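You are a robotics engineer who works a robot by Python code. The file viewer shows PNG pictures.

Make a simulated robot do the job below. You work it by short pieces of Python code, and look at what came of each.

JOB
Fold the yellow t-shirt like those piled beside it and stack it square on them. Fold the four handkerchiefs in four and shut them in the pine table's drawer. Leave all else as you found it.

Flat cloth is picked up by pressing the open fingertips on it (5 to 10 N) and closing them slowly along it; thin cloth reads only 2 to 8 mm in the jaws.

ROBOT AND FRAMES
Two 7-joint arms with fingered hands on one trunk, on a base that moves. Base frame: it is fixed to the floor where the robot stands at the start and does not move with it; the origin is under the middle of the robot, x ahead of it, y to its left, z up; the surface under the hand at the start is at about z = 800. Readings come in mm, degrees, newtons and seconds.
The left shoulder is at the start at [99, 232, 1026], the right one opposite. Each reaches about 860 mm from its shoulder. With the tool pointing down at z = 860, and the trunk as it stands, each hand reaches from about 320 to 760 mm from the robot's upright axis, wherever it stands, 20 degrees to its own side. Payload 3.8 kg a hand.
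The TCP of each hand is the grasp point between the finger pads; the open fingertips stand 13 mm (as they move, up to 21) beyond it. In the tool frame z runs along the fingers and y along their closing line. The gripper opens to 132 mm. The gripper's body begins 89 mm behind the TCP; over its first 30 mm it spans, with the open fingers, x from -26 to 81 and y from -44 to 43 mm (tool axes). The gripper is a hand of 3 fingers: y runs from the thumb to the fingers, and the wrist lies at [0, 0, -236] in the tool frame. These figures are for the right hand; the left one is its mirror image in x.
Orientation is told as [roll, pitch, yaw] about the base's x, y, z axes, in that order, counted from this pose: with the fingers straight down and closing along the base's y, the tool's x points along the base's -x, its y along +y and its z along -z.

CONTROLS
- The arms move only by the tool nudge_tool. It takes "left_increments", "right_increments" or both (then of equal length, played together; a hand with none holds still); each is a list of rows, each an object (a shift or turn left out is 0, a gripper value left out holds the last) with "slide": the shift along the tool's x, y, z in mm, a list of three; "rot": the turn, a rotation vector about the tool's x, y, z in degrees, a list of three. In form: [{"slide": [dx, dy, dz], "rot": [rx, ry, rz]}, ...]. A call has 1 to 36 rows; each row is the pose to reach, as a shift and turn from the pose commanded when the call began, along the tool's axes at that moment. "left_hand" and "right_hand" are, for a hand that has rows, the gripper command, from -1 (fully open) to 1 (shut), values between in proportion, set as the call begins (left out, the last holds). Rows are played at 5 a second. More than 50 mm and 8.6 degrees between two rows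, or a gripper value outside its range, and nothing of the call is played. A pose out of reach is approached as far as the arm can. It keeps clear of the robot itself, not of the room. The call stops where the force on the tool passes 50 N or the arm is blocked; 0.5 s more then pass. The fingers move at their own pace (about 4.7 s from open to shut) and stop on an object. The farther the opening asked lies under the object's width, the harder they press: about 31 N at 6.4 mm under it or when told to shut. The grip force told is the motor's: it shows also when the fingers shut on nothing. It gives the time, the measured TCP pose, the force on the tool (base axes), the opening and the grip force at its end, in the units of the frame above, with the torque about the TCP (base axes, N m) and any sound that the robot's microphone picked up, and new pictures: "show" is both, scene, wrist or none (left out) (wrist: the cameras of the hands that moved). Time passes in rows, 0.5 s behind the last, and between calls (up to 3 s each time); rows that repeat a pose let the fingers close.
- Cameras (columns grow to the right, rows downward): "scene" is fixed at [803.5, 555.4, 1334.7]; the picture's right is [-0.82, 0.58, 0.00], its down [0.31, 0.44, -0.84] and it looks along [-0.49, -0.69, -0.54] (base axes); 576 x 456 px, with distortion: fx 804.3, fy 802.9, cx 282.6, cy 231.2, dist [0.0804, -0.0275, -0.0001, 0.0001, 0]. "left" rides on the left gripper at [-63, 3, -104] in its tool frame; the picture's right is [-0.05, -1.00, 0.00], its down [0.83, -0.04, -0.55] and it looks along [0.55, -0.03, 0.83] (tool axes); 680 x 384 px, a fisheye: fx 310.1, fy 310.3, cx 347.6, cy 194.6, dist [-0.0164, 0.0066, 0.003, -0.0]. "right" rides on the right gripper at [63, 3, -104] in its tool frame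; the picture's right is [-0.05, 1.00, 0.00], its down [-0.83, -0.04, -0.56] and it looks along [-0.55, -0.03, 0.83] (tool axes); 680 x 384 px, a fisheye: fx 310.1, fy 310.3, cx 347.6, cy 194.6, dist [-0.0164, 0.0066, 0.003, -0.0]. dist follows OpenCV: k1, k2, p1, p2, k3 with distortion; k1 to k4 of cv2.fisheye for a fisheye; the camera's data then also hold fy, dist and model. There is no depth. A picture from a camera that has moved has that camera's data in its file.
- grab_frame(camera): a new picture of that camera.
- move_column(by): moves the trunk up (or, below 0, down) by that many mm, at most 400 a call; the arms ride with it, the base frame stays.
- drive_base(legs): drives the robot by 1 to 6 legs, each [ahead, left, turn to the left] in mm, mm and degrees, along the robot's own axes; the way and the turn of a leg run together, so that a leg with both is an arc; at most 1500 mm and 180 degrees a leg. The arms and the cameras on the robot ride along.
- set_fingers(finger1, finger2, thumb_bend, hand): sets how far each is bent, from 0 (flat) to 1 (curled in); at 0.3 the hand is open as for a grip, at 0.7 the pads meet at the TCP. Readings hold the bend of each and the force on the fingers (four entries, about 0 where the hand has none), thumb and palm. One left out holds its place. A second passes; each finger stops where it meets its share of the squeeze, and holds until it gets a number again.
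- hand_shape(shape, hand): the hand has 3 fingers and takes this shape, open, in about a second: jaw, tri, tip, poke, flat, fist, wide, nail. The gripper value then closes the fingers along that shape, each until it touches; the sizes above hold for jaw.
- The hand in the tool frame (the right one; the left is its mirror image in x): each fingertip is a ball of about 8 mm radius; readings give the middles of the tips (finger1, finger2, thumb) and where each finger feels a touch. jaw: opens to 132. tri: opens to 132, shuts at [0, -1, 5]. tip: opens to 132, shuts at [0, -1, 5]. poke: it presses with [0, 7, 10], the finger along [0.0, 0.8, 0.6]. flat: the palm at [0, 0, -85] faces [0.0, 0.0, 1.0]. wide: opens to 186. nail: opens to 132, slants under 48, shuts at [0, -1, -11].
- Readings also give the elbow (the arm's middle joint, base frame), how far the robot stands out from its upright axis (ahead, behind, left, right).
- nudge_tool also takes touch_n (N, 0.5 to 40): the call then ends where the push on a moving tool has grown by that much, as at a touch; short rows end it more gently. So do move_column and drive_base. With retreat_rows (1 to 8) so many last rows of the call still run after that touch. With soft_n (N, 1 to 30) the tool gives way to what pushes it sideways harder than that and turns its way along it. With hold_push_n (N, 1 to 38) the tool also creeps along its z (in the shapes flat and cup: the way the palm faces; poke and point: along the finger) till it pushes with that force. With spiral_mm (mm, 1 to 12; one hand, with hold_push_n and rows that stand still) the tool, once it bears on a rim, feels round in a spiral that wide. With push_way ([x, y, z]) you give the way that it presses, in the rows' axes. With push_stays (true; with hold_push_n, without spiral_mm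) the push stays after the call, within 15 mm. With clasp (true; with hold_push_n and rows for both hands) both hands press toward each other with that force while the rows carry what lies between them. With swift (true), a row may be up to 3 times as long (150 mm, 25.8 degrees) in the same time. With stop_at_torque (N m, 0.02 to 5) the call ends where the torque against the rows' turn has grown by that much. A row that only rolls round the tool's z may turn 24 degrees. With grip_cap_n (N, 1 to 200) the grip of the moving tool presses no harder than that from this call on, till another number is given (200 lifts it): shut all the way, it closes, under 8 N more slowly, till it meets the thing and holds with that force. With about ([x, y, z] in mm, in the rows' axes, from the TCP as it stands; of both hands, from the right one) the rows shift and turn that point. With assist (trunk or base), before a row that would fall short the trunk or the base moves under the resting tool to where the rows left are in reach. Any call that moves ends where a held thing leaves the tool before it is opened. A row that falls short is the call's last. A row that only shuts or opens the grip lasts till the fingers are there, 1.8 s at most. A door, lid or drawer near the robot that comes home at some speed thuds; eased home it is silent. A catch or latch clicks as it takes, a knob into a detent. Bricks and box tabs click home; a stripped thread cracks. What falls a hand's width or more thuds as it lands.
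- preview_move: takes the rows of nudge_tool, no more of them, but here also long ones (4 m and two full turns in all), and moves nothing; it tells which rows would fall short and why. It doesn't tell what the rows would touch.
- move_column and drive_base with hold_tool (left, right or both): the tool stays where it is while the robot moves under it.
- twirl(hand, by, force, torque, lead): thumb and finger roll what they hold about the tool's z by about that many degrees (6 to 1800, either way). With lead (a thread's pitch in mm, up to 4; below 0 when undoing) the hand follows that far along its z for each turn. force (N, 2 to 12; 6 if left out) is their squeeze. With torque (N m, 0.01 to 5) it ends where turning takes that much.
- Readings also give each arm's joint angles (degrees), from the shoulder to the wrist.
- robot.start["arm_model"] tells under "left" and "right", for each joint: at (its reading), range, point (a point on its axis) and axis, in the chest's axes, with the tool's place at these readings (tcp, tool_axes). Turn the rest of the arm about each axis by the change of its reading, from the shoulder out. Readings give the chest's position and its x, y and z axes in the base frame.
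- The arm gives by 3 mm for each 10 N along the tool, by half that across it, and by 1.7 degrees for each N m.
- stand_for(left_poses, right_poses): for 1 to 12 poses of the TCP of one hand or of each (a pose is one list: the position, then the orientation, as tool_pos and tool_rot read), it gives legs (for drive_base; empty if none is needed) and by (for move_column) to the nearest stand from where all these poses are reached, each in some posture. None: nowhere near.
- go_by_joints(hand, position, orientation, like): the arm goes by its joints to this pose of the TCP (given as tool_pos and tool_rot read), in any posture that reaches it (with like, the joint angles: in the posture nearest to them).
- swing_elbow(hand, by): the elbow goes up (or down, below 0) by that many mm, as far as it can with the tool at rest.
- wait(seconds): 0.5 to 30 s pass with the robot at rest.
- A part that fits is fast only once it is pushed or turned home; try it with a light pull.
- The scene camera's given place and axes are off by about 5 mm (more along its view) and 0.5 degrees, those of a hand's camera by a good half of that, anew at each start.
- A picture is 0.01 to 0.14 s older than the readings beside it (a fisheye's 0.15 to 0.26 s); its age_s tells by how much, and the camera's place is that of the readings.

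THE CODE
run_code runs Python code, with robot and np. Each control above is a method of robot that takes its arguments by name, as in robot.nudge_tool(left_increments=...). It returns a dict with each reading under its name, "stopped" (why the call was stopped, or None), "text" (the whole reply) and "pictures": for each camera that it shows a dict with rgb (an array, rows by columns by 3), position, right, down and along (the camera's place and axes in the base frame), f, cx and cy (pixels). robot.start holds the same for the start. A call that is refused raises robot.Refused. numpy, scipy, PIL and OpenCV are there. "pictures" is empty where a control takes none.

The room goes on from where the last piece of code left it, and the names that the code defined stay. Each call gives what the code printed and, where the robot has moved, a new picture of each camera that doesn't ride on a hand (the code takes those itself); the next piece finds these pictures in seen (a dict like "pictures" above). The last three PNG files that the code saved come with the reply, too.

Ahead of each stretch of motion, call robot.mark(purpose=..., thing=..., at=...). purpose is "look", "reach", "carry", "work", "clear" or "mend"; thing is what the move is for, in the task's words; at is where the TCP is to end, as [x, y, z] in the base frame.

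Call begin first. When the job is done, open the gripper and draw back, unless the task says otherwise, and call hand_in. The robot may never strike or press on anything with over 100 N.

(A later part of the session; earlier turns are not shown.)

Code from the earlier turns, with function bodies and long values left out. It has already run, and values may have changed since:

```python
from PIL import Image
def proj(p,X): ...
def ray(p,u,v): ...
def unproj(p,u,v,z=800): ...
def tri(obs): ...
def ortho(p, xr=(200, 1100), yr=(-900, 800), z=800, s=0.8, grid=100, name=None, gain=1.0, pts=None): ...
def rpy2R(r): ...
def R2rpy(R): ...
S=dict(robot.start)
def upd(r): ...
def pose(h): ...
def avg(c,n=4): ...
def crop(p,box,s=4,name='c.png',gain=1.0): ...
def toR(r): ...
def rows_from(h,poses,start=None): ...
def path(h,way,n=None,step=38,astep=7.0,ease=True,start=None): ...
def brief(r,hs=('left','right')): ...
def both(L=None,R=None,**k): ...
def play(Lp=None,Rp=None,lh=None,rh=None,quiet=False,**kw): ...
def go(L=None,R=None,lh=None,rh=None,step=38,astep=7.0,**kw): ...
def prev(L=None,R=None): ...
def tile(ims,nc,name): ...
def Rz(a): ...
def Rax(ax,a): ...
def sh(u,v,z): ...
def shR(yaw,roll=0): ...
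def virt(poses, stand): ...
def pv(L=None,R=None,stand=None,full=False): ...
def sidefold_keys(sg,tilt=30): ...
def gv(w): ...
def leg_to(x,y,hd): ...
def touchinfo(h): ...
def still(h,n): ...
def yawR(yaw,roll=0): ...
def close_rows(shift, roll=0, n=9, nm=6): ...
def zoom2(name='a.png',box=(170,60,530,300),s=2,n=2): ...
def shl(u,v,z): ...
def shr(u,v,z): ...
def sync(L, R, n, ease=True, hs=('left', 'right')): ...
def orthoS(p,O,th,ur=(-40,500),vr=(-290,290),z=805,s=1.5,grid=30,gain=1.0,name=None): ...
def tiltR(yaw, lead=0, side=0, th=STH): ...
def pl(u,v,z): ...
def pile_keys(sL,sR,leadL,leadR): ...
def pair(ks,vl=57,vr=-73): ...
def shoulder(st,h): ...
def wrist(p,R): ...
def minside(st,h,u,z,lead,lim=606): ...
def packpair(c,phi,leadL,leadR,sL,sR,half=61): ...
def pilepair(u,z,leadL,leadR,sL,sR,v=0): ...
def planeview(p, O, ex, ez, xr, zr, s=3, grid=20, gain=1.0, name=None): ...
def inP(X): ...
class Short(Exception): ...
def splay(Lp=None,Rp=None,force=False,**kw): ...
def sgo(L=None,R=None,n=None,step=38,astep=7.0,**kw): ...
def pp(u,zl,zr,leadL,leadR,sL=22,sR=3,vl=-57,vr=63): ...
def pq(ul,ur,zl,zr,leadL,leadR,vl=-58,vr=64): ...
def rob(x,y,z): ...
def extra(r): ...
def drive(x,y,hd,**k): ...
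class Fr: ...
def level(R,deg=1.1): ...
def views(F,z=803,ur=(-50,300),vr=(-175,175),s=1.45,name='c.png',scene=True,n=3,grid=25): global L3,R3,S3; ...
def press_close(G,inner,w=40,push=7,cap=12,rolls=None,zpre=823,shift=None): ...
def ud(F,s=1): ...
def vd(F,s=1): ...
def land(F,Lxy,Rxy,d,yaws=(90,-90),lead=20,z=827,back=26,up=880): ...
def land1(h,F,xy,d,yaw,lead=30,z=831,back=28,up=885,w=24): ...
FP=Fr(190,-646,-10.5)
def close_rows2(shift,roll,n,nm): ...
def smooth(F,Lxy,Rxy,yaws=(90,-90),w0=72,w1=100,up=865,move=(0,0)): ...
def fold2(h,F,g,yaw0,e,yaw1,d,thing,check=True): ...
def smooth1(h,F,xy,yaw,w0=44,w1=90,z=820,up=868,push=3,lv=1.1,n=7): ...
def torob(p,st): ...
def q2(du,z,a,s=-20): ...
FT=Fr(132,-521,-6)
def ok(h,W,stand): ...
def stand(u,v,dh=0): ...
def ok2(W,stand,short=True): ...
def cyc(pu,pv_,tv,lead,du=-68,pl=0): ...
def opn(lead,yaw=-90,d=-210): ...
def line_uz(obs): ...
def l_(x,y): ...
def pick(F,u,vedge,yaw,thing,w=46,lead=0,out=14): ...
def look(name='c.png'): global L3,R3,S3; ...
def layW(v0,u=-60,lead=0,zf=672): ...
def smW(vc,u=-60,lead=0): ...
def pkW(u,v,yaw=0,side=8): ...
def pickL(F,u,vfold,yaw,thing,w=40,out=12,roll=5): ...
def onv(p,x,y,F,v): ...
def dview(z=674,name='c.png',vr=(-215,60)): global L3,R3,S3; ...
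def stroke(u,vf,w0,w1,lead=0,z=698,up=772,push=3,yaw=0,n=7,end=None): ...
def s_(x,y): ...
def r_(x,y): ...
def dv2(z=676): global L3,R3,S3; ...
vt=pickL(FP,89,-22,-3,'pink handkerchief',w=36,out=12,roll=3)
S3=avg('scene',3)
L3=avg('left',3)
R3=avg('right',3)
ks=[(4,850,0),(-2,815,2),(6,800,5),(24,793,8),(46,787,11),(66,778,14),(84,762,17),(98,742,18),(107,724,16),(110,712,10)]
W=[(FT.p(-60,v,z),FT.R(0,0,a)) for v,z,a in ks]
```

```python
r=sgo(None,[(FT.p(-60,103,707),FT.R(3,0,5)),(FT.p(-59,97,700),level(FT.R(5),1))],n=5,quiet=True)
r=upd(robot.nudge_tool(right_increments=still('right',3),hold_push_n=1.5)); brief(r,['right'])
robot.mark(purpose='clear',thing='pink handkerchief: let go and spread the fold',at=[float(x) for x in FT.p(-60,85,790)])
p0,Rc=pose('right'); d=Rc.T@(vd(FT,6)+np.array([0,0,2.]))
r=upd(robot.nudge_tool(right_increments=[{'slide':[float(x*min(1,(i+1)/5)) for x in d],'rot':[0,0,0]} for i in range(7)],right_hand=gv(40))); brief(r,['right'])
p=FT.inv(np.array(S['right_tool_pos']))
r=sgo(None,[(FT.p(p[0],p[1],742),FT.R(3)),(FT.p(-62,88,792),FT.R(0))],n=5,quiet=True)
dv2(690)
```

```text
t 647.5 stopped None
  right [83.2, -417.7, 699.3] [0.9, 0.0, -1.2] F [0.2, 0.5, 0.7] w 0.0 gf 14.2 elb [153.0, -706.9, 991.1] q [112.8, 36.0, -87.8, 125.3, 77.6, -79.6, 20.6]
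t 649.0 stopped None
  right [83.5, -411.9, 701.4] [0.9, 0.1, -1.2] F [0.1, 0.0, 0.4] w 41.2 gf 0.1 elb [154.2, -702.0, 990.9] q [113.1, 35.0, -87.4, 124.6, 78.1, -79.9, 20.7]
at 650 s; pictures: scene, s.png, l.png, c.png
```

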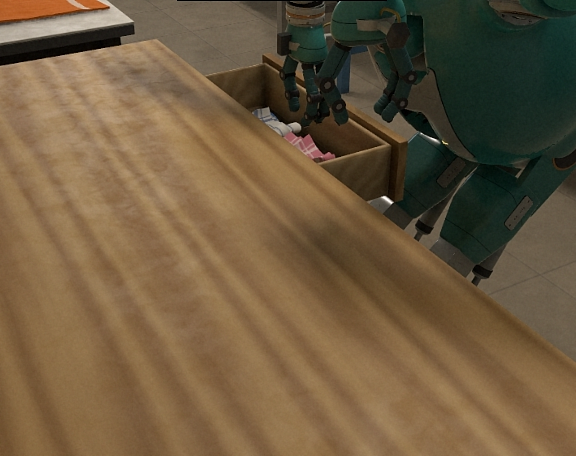

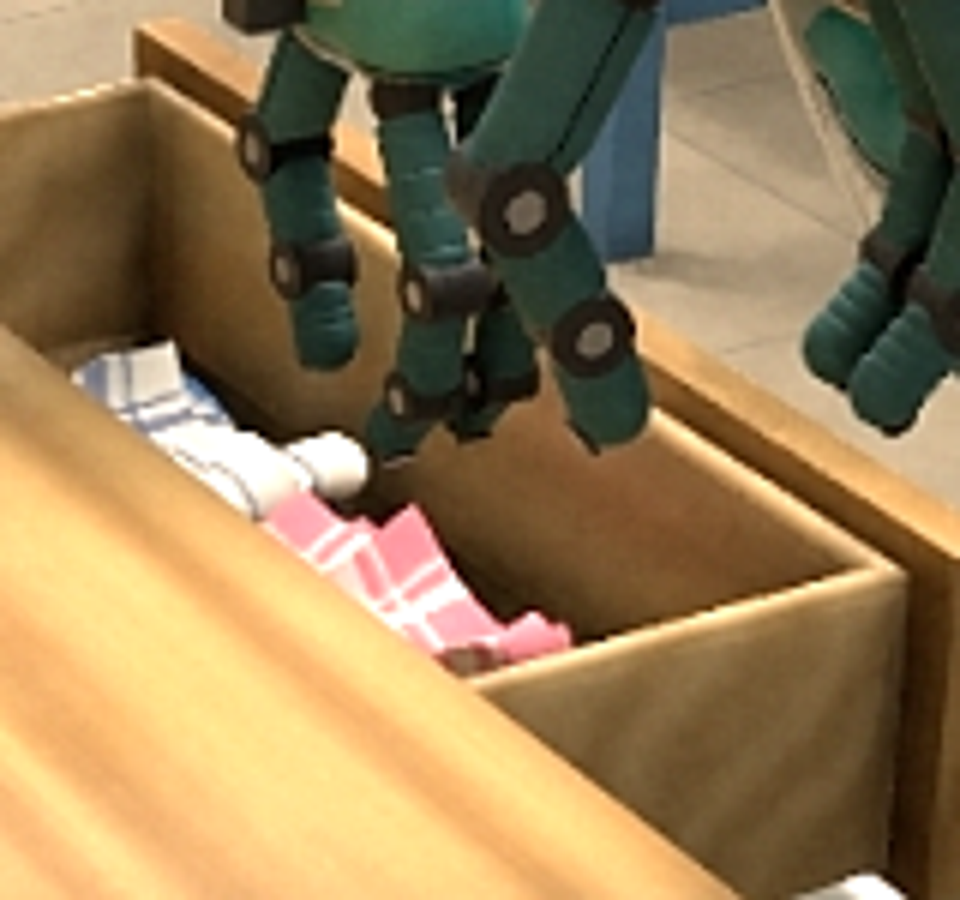

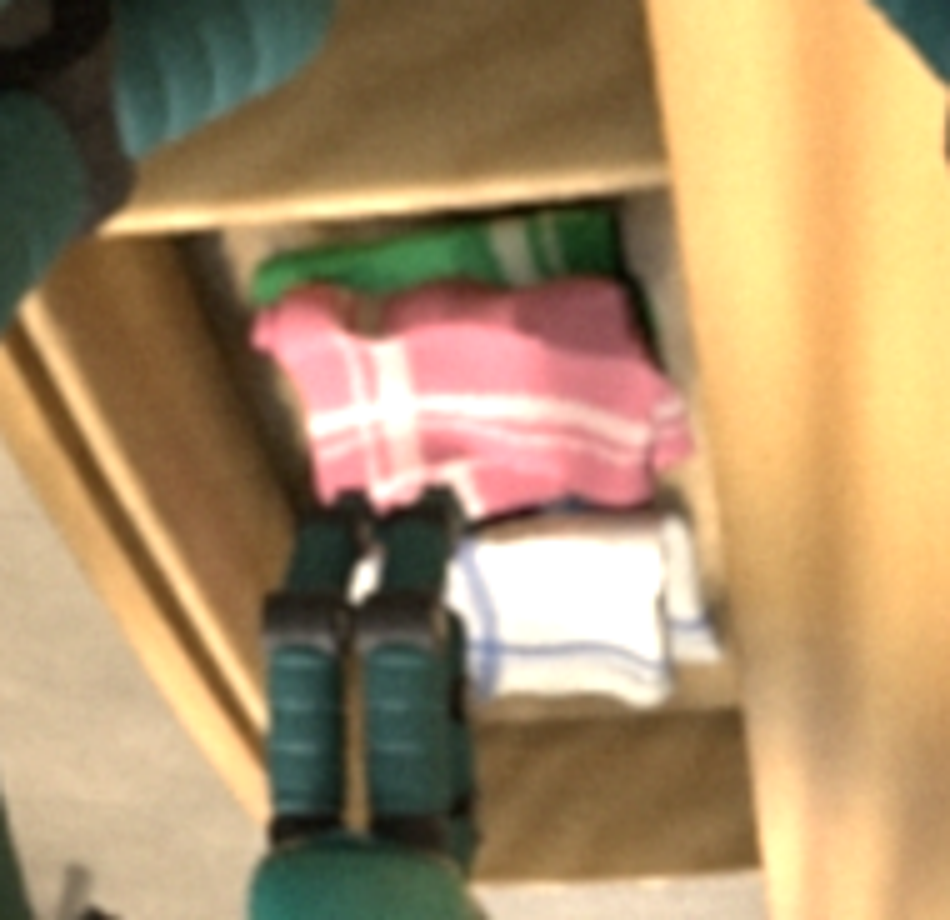

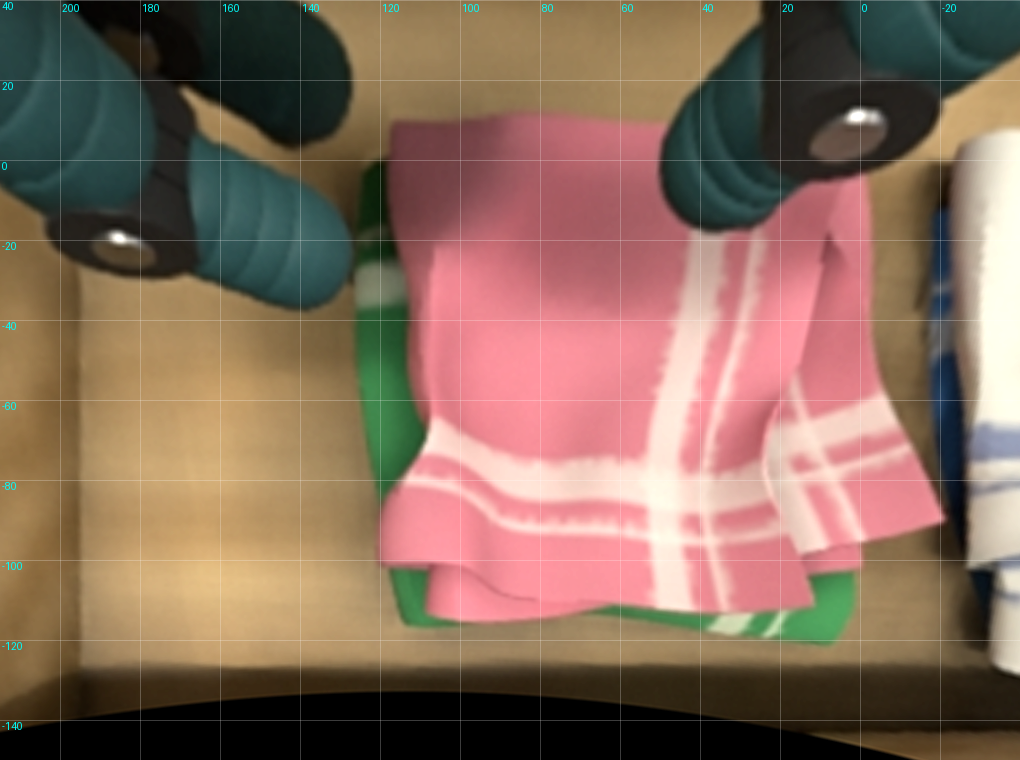

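```python
robot.mark(purpose='work',thing='pink handkerchief: smooth flat in the drawer',at=[float(x) for x in FT.p(-85,61,697)])
Rq=level(FT.R(0,1),0.5)
r=sgo(None,[(FT.p(-80,66,748),Rq),(FT.p(-85,62,716),Rq)],n=6,rh=gv(48),quiet=True)
r=sgo(None,[(FT.p(-85,62,700),Rq)],n=3,quiet=True)
r=upd(robot.nudge_tool(right_increments=still('right',8),right_hand=gv(92))); brief(r,['right'])
r=upd(robot.nudge_tool(right_increments=still('right',7),hold_push_n=4)); brief(r,['right'])
robot.mark(purpose='clear',thing='pink handkerchief',at=[float(x) for x in FT.p(-62,60,800)])
r=sgo(None,[(FT.p(-85,62,740),Rq),(FT.p(-62,62,800),FT.R(0))],n=5,quiet=True)
dv2(690)
```

```text
t 655.5 stopped None
  right [53.9, -450.1, 700.1] [0.2, 1.1, -6.3] F [-0.1, -0.3, 0.5] w 58.3 gf 1.1 elb [145.9, -733.0, 985.0] q [110.5, 40.3, -87.7, 133.3, 76.2, -81.3, 29.0]
t 657.1 stopped None
  right [53.8, -449.7, 696.2] [0.3, 1.1, -6.3] F [-0.4, -0.1, 2.4] w 57.4 gf 1.2 elb [145.1, -733.1, 982.1] q [110.0, 40.1, -88.1, 133.1, 75.5, -81.1, 28.9]
at 659 s; pictures: scene, s.png, l.png, c.png
```

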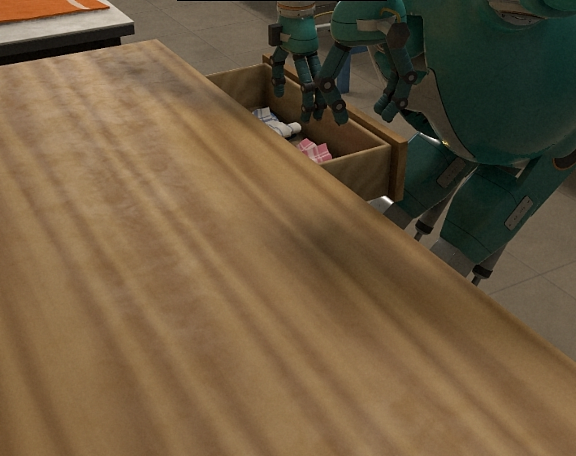

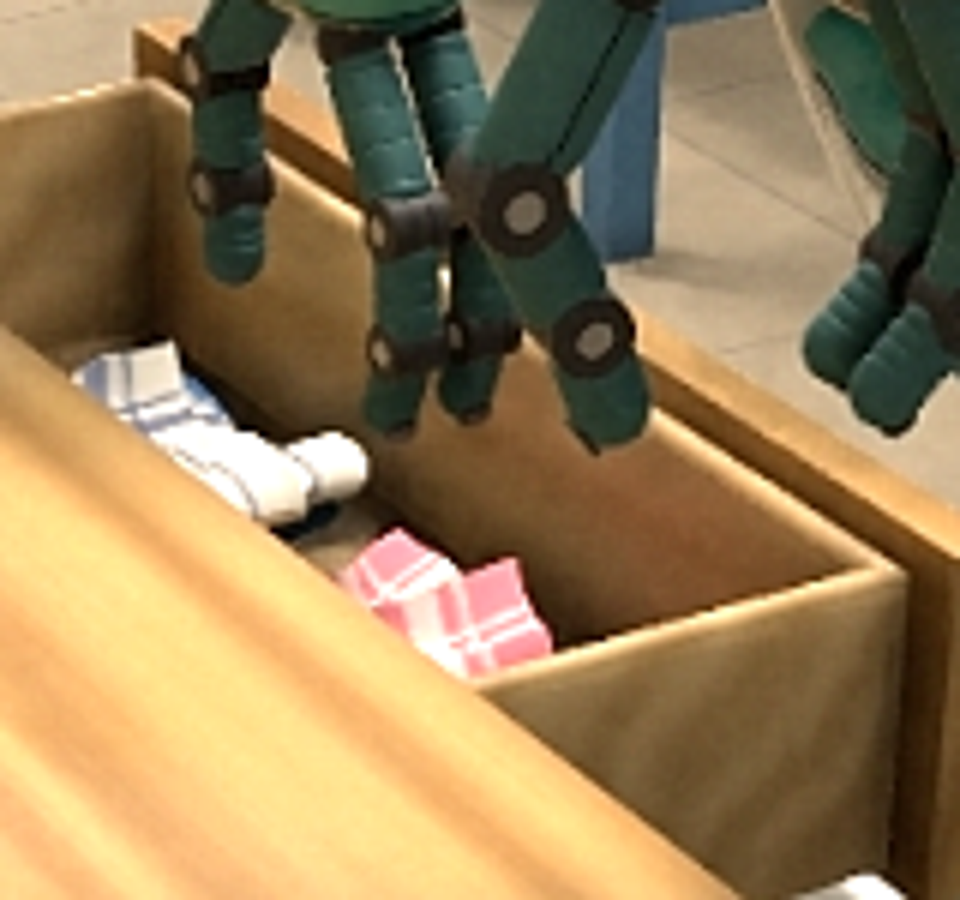

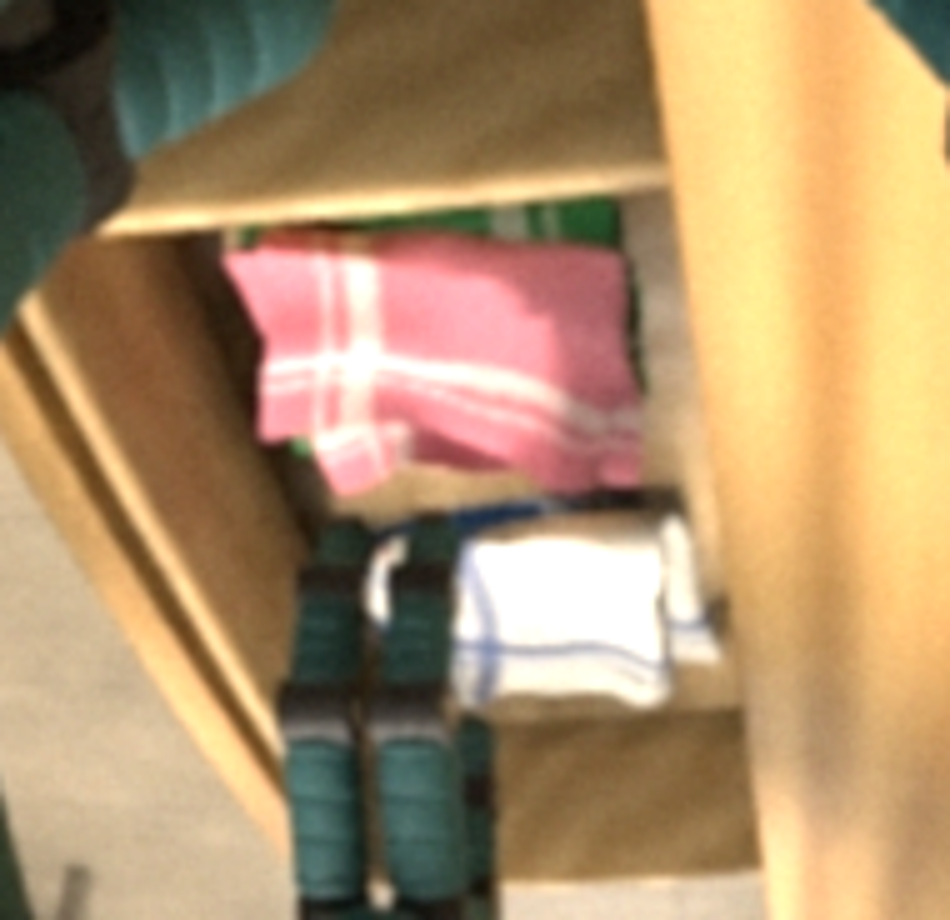

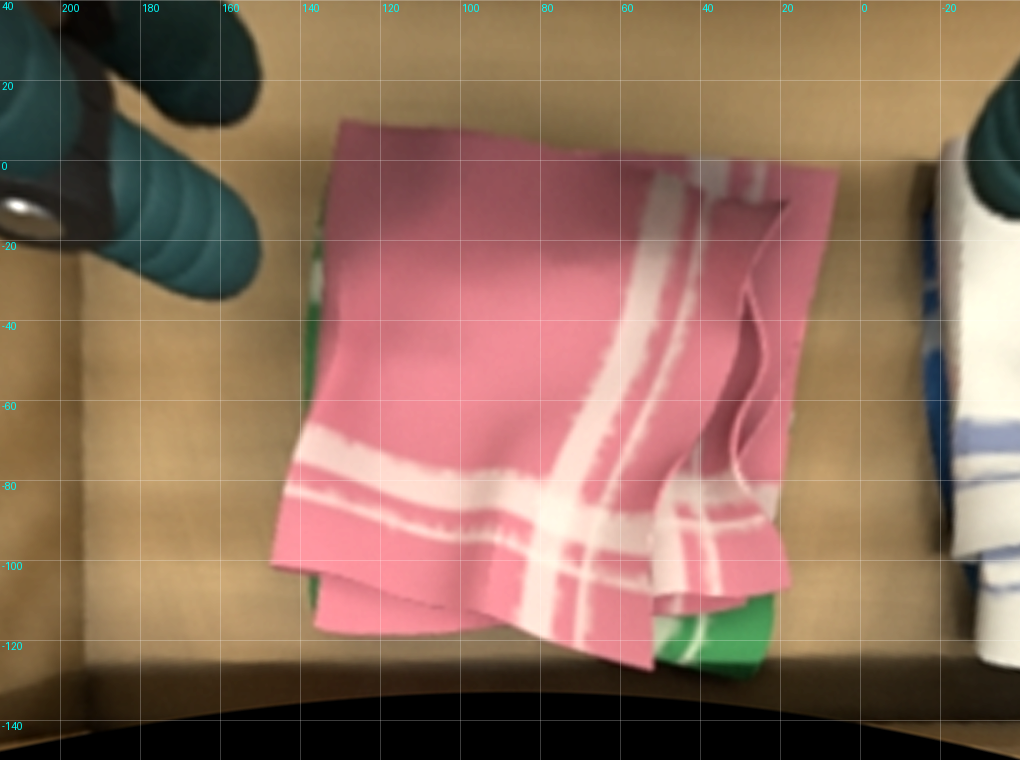

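```python
robot.mark(purpose='mend',thing='pink handkerchief: pull the top layer into line',at=[float(x) for x in FT.p(-88,40,705)])
Rq=level(FT.R(-7,2),-4); w=22
r=sgo(None,[(FT.p(-85,57,755),Rq),(FT.p(-98,55,720),Rq)],n=11,rh=gv(w),quiet=True)
r=sgo(None,[(FT.p(-98,55,698),Rq)],n=3,quiet=True)
r=upd(robot.nudge_tool(right_increments=still('right',4),hold_push_n=2)); brief(r,['right'])
r=upd(robot.nudge_tool(right_increments=close_rows2(9,4,6,3),right_hand=1,hold_push_n=1.5,grip_cap_n=10)); brief(r,['right'])
p=FT.inv(np.array(S['right_tool_pos'])); print(p)
r=sgo(None,[(FT.p(p[0]+2,p[1]-2,712),FT.R(-5,2,0)),(FT.p(p[0]+7,p[1]-14,711),FT.R(0,1,0))],n=5)
R3=avg('right',3); S3=avg('scene',6); L3=avg('left',3)
crop(R3,(160,0,560,300),2.5,'r.png',1.7)
orthoS(R3,FT.O,FT.th,ur=(-145,20),vr=(-20,175),z=688,s=4.5,grid=20,gain=1.6,name='c.png')
```

```text
t 663.2 stopped None
  right [39.7, -456.2, 698.3] [-4.4, 2.1, -13.1] F [-0.1, 0.0, 1.8] w 21.1 gf 0.1 elb [150.0, -718.0, 984.0] q [111.5, 37.7, -88.5, 132.6, 79.7, -83.9, 37.4]
t 664.9 stopped None
  right [42.4, -447.5, 697.7] [-8.2, 1.9, -13.0] F [0.2, -0.4, 2.1] w 0.0 gf 9.9 elb [154.9, -694.1, 985.2] q [112.8, 33.5, -88.8, 128.4, 82.8, -86.4, 37.1]
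[-96.79200388  63.731609   697.7       ]
t 666.3 stopped None
  right [47.1, -462.0, 710.9] [-0.3, 1.1, -6.0] F [0.1, 0.2, 0.5] w 0.0 gf 10.3 elb [144.0, -742.0, 994.1] q [111.7, 42.3, -87.0, 136.3, 78.0, -82.0, 29.6]
at 666 s; pictures: scene, r.png, c.png
```

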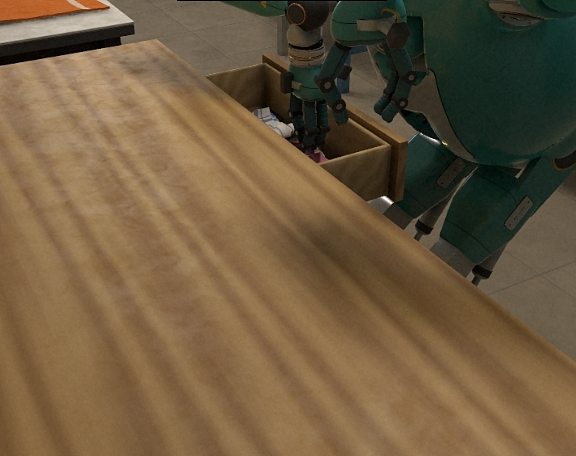

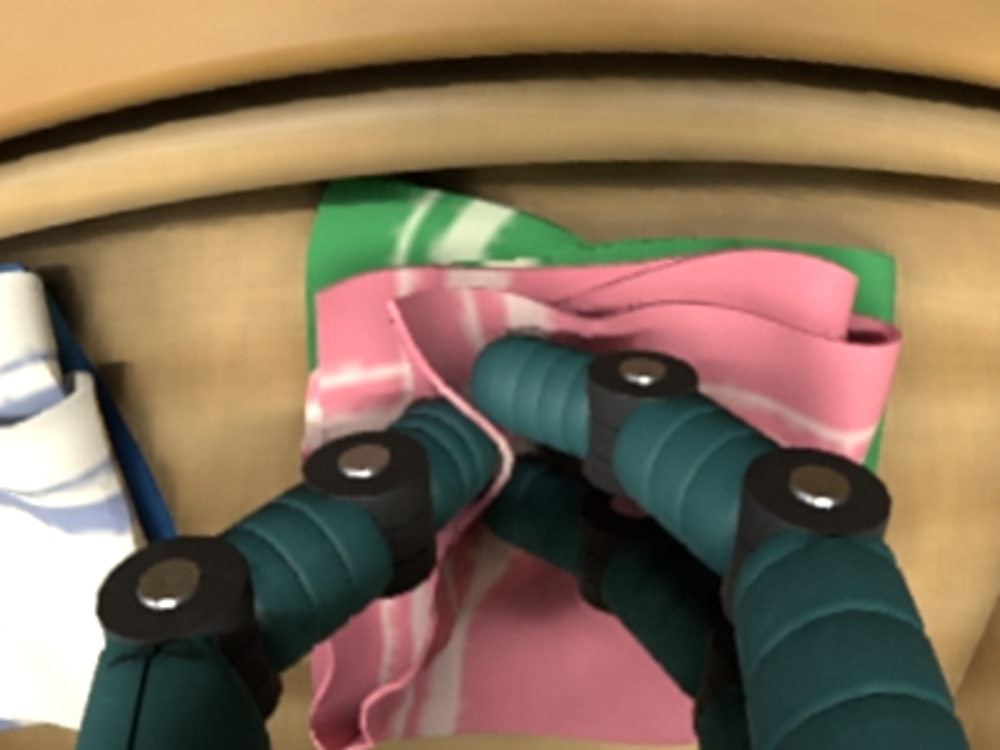

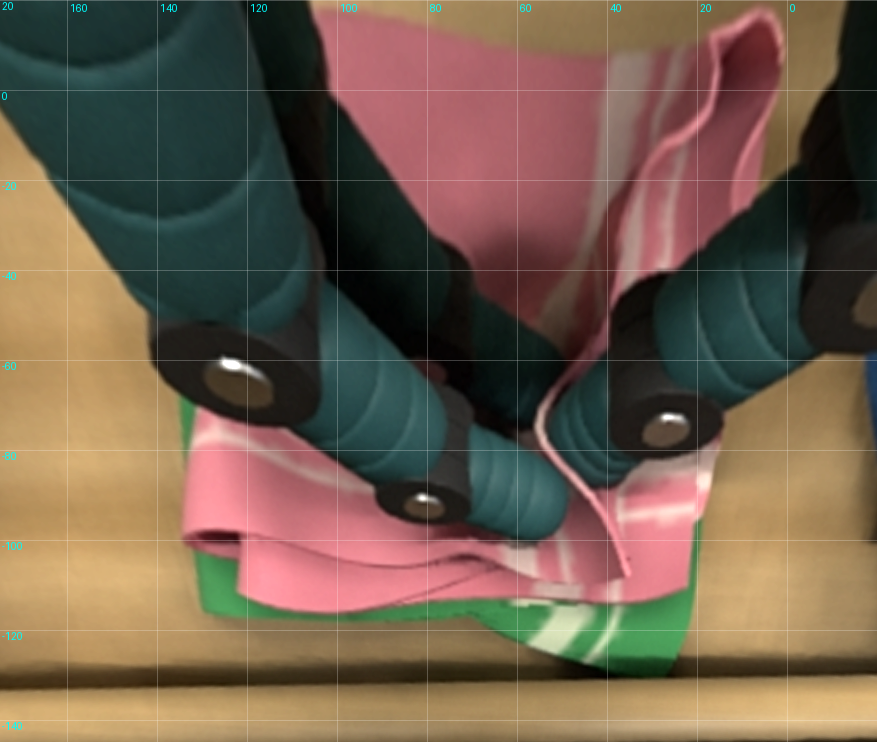

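```python
r=sgo(None,[(FT.p(-92,47,704),FT.R(1,1,-4))],n=2,quiet=True)
robot.mark(purpose='clear',thing='pink handkerchief',at=[float(x) for x in FT.p(-66,62,795)])
r=sgo(None,[(FT.p(-92,44,706),FT.R(1,1,-2))],n=4,rh=gv(18),quiet=True)
r=sgo(None,[(FT.p(-91,42,732),FT.R(1,1)),(FT.p(-66,62,795),FT.R(0))],n=6,quiet=True,rh=gv(40))
dv2(690)
```

```text
at 670 s; pictures: scene, s.png, l.png, c.png
```

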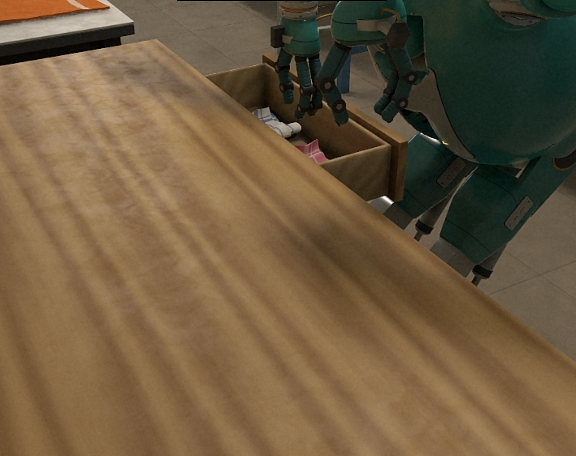

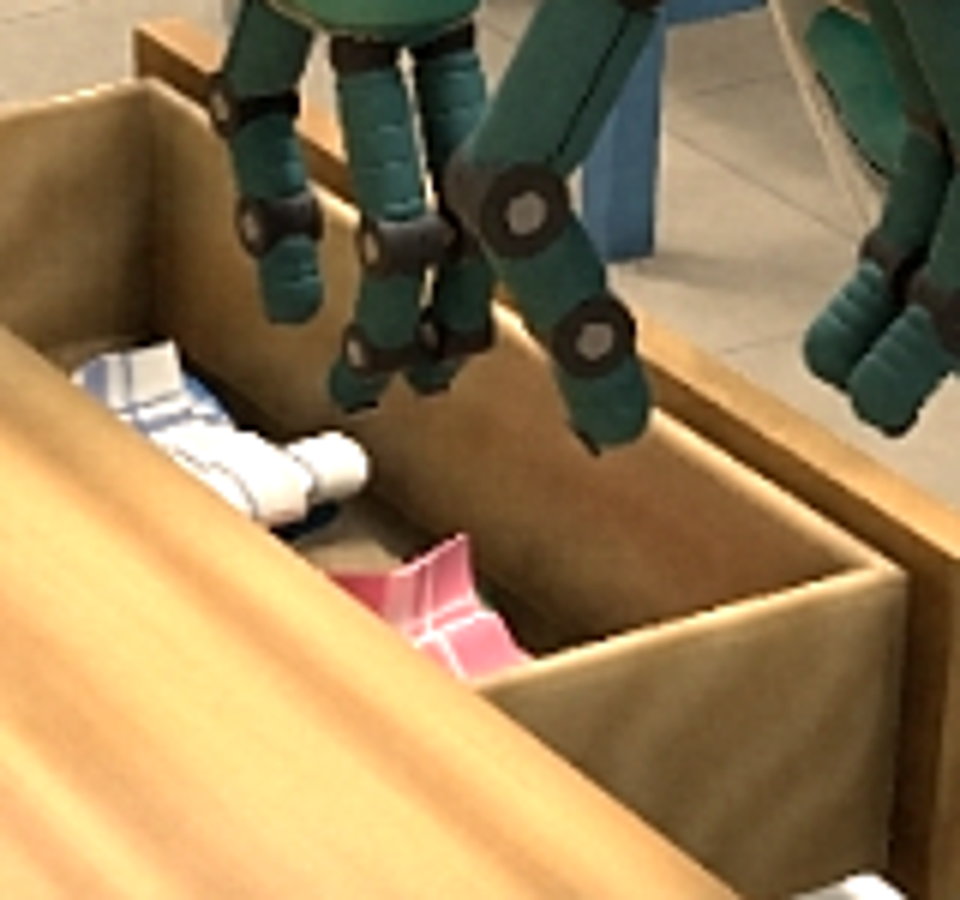

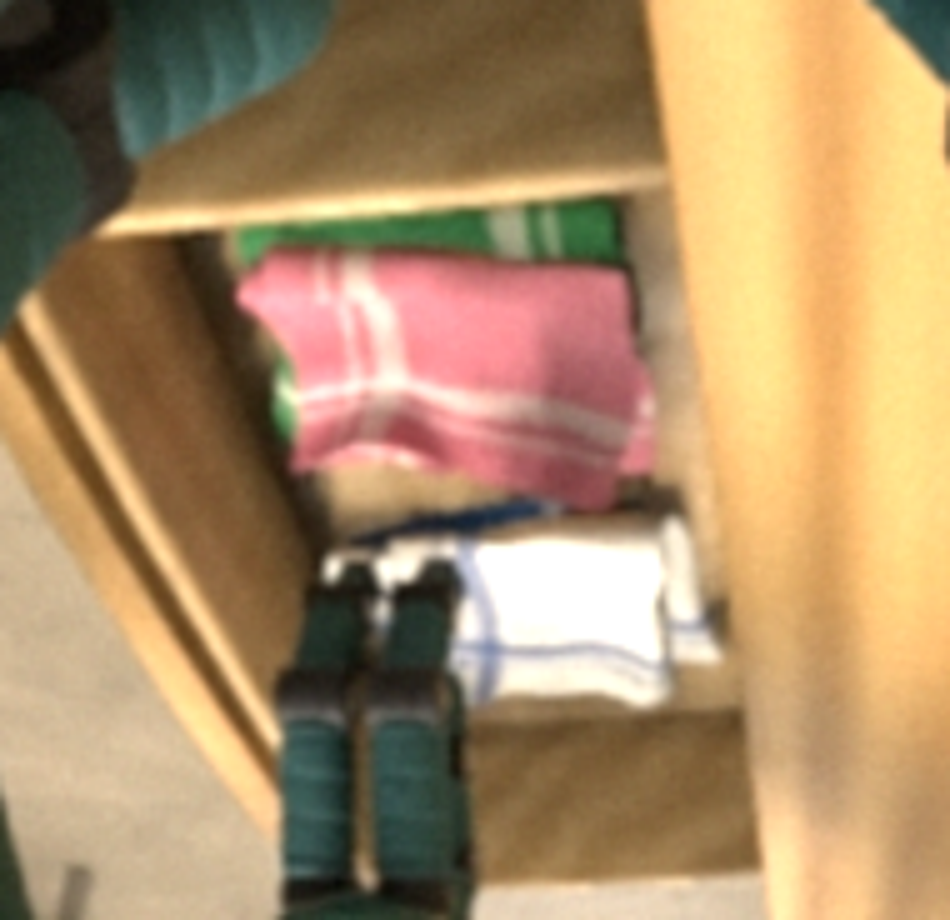

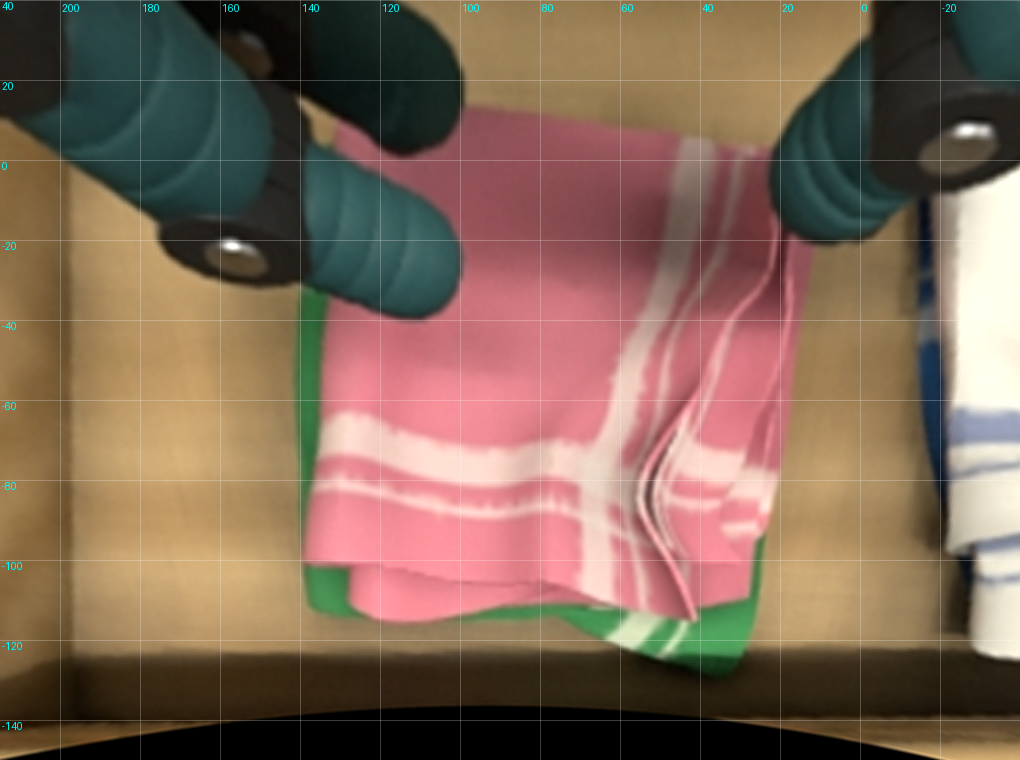

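```python
robot.mark(purpose='work',thing='pink handkerchief: press the corner flat',at=[float(x) for x in FT.p(-89,42,697)])
Rq=FT.R(-4,1)
r=sgo(None,[(FT.p(-80,72,755),Rq),(FT.p(-88,78,722),Rq)],n=7,rh=gv(8),quiet=True)
r=sgo(None,[(FT.p(-88,72,709),Rq),(FT.p(-88,58,705),Rq),(FT.p(-89,46,703),Rq),(FT.p(-89,42,699),Rq)],n=8,quiet=True)
r=upd(robot.nudge_tool(right_increments=still('right',6),hold_push_n=4)); brief(r,['right'])
robot.mark(purpose='clear',thing='pink handkerchief',at=[float(x) for x in FT.p(-70,20,860)])
r=sgo(None,[(FT.p(-88,42,735),Rq)],n=2,quiet=True)
r=sgo(None,[(FT.p(-75,30,800),FT.R(0)),(FT.p(-70,15,862),FT.R(0))],n=6,quiet=True,rh=gv(90))
R3=avg('right',4); S3=avg('scene',6); L3=avg('left',3)
orthoS(R3,FT.O,FT.th,ur=(-170,50),vr=(-215,215),z=690,s=3.4,grid=20,gain=1.4,name='c.png')
crop(S3,(240,80,370,190),7,'s.png',1.7); crop(L3,(230,200,420,384),5,'l.png',1.2)
```

```text
t 675.3 stopped None
  right [48.2, -469.4, 698.1] [0.1, 1.3, -10.2] F [0.1, 0.5, 3.2] w 8.1 gf 0.1 elb [140.0, -752.0, 990.9] q [110.5, 43.8, -89.3, 136.4, 75.4, -79.9, 32.6]
at 678 s; pictures: scene, c.png, s.png, l.png
```

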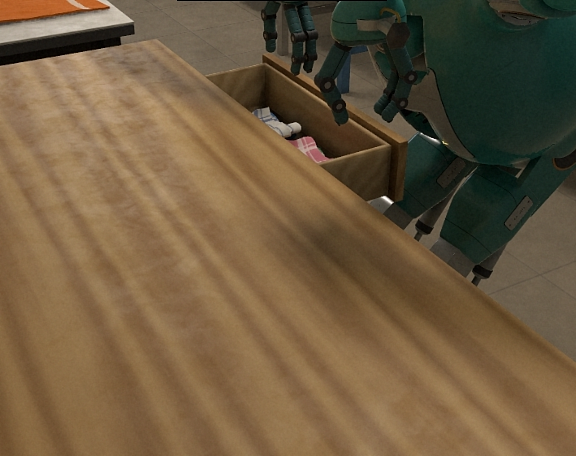

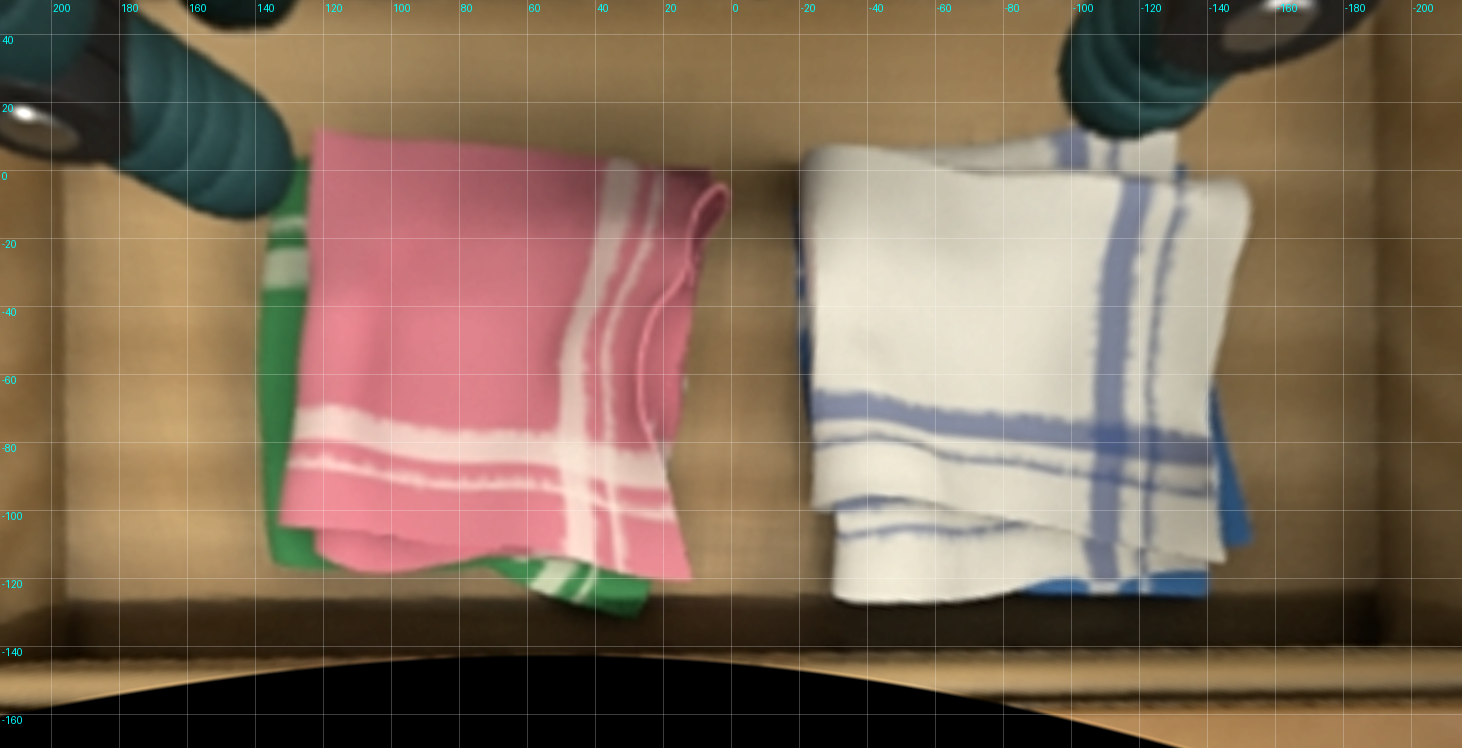

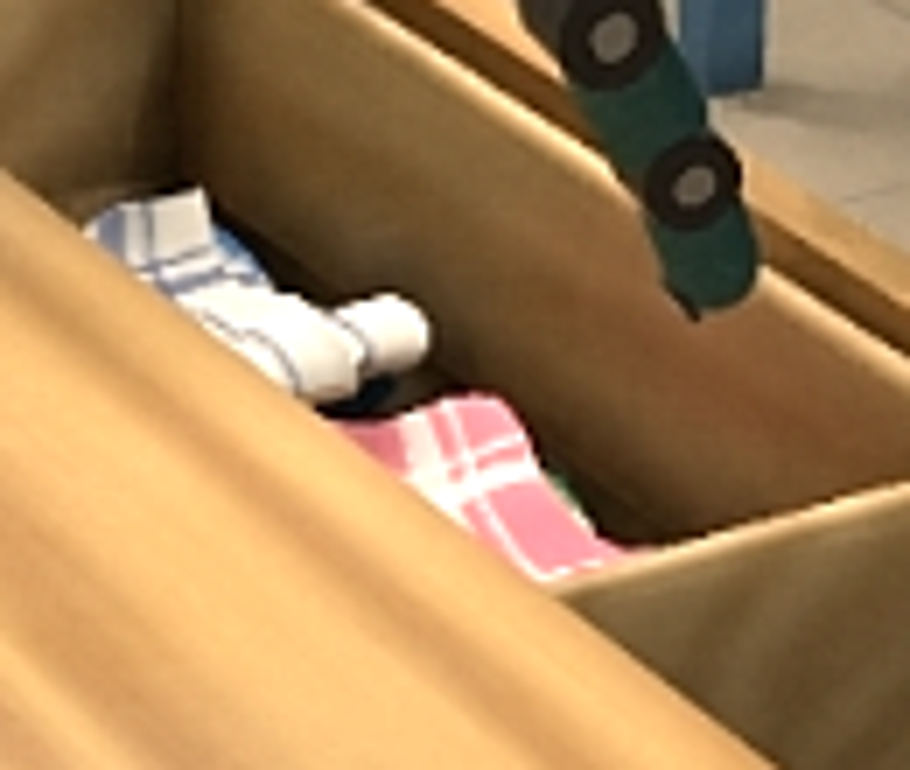

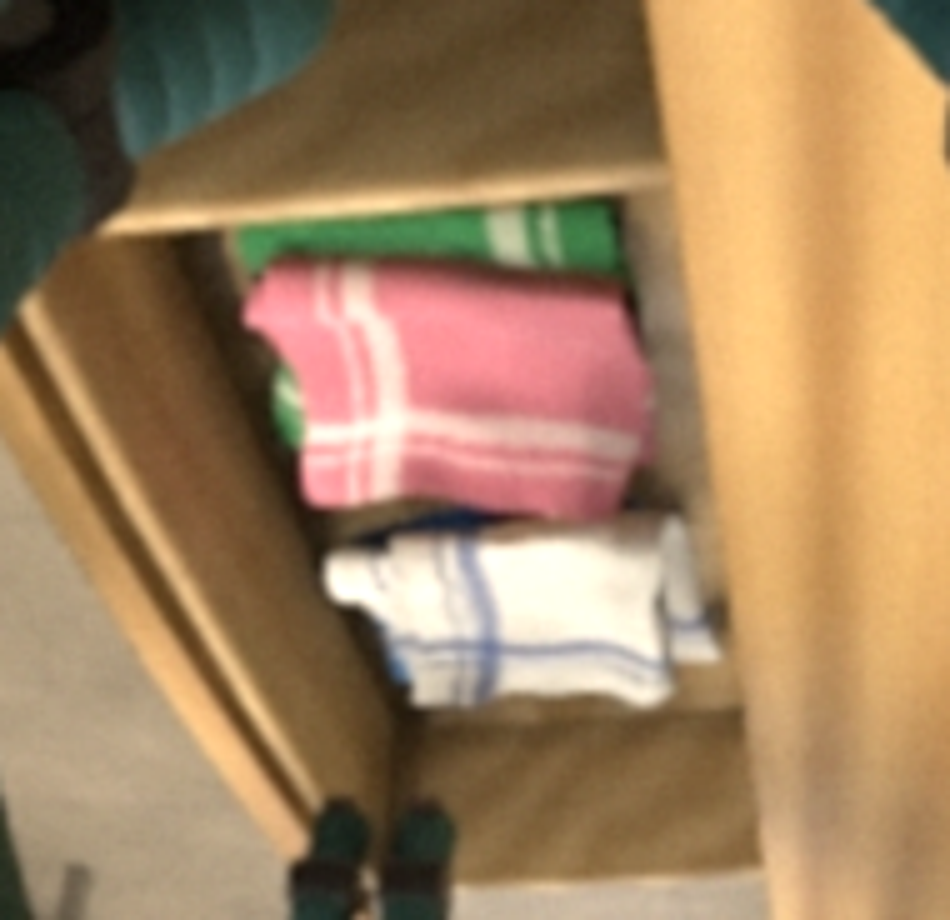

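```python
Rh=FT.R(-90,-45); zt=Rh[:,2]
Ho=FT.p(-201,-4,712)
robot.mark(purpose='reach',thing="pine table's drawer handle",at=[float(x) for x in Ho])
r=drive(*stand(-690,88))
print(FT.inv(np.r_[S['robot x, y, heading'][:2],0]), r['stopped'])
W=[(FT.p(-310,5,850),FT.R(-40,-12)),(FT.p(-258,-2,800),FT.R(-78,-33)),(Ho-48*zt,Rh)]
r=sgo(None,W,n=18,rh=gv(28))
RB=avg('right',3)
orthoS(RB,FT.O,FT.th,ur=(-240,-140),vr=(-100,110),z=718,s=4,grid=10,gain=1.3,name='c.png')
Image.fromarray(np.clip(RB['rgb']*1.3,0,255).astype(np.uint8)).save('b.png')
```

```text
t 680.4 stopped None
  left [-113.2, -115.1, 923.7] [0.2, 0.2, 73.6] F [-0.1, -0.3, 0.0] w 39.1 gf 0.1 elb [-276.0, 133.1, 1131.0] q [138.5, 99.1, -87.3, 125.2, -66.6, 93.3, 45.2]
  right [-246.6, -462.1, 862.5] [0.0, -0.2, -6.3] F [-0.1, 0.1, 0.4] w 88.0 gf 0.0 elb [-200.1, -758.0, 1105.1] q [127.4, 57.2, -70.8, 139.1, 106.5, -87.2, 20.9]
['robot x, y, heading: [-545.8, -359.4, -5.9]', 'stands out: [470.0, 280.0, 590.0, 420.0]', 'stops so far: 1']
[-690.97874034   89.86534589    0.        ] None
t 684.7 stopped None
  right [-102.1, -500.6, 746.0] [45.0, 0.0, -95.8] F [-0.1, 0.0, 0.3] w 28.8 gf 0.0 elb [-233.0, -780.0, 892.1] q [85.5, 50.2, -71.9, 141.8, 19.9, -107.2, 98.1]
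at 685 s; pictures: scene, c.png, b.png
```

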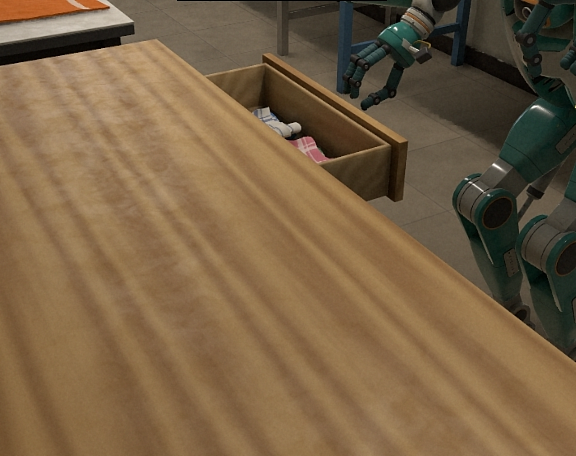

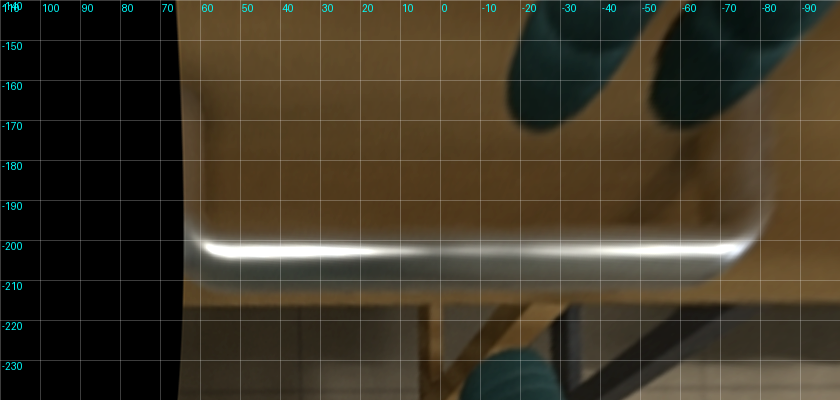

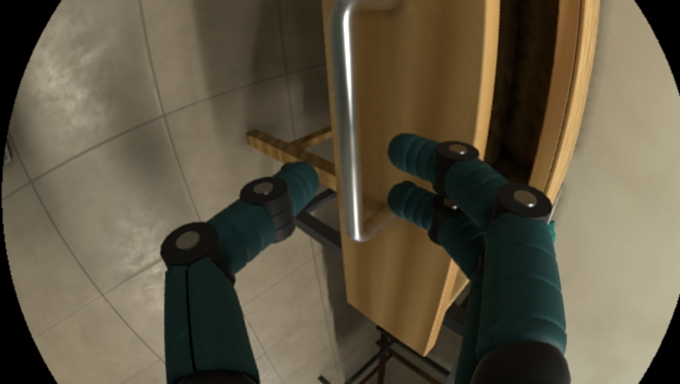

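```python
Ho=FT.p(-201,-5,714.5)
r=sgo(None,[(Ho,Rh)],n=5,quiet=True,touch_n=6)
r=upd(robot.nudge_tool(right_increments=still('right',2),right_hand=1,grip_cap_n=25)); brief(r,['right']); print(S['right_finger forces'],S.get('right_touch'))
p0,Rc=pose('right')
robot.mark(purpose='work',thing="pine table's drawer: push shut",at=[float(x) for x in p0+ud(FT,208)])
ds=[3,9,18,30,44,59,75,91,107,123,138,152,164,174,181]
rows=[{'slide':[float(x) for x in Rc.T@ud(FT,d)],'rot':[0,0,0]} for d in ds]
r=upd(robot.nudge_tool(right_increments=rows,soft_n=10)); brief(r,['right']); print(np.round(FT.inv(np.array(S['right_tool_pos'])),1),S['right_finger forces'])
RB=avg('right',2); Image.fromarray(np.clip(RB['rgb']*1.3,0,255).astype(np.uint8)).save('b.png')
LB=avg('left',3); crop(LB,(450,140,640,330),5,'l.png',1.2)
```

```text
t 689.2 stopped None
  right [-66.3, -505.8, 709.7] [44.8, -0.2, -96.4] F [5.3, 0.9, -4.4] w 0.6 gf 24.9 elb [-240.0, -785.9, 887.7] q [83.9, 51.1, -74.0, 132.9, 16.9, -97.7, 96.5]
[8.8, 7.8, 0.0, 0.0, 18.8, 0.0] [[10.8, 1.0, -3.6], [-12.0, 1.2, -3.1], [0.0, -6.0, -4.8]]
t 692.6 stopped None
  right [107.2, -521.8, 705.1] [45.2, 0.1, -96.2] F [-10.2, 1.4, 0.5] w 0.0 gf 25.1 elb [-213.9, -757.8, 903.1] q [89.4, 46.6, -66.7, 98.2, 25.2, -73.2, 78.8]
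[-24.6  -3.4 705.1] [3.0, 3.5, 0.1, 0.1, 8.2, 0.1]
at 693 s; pictures: scene, b.png, l.png
```

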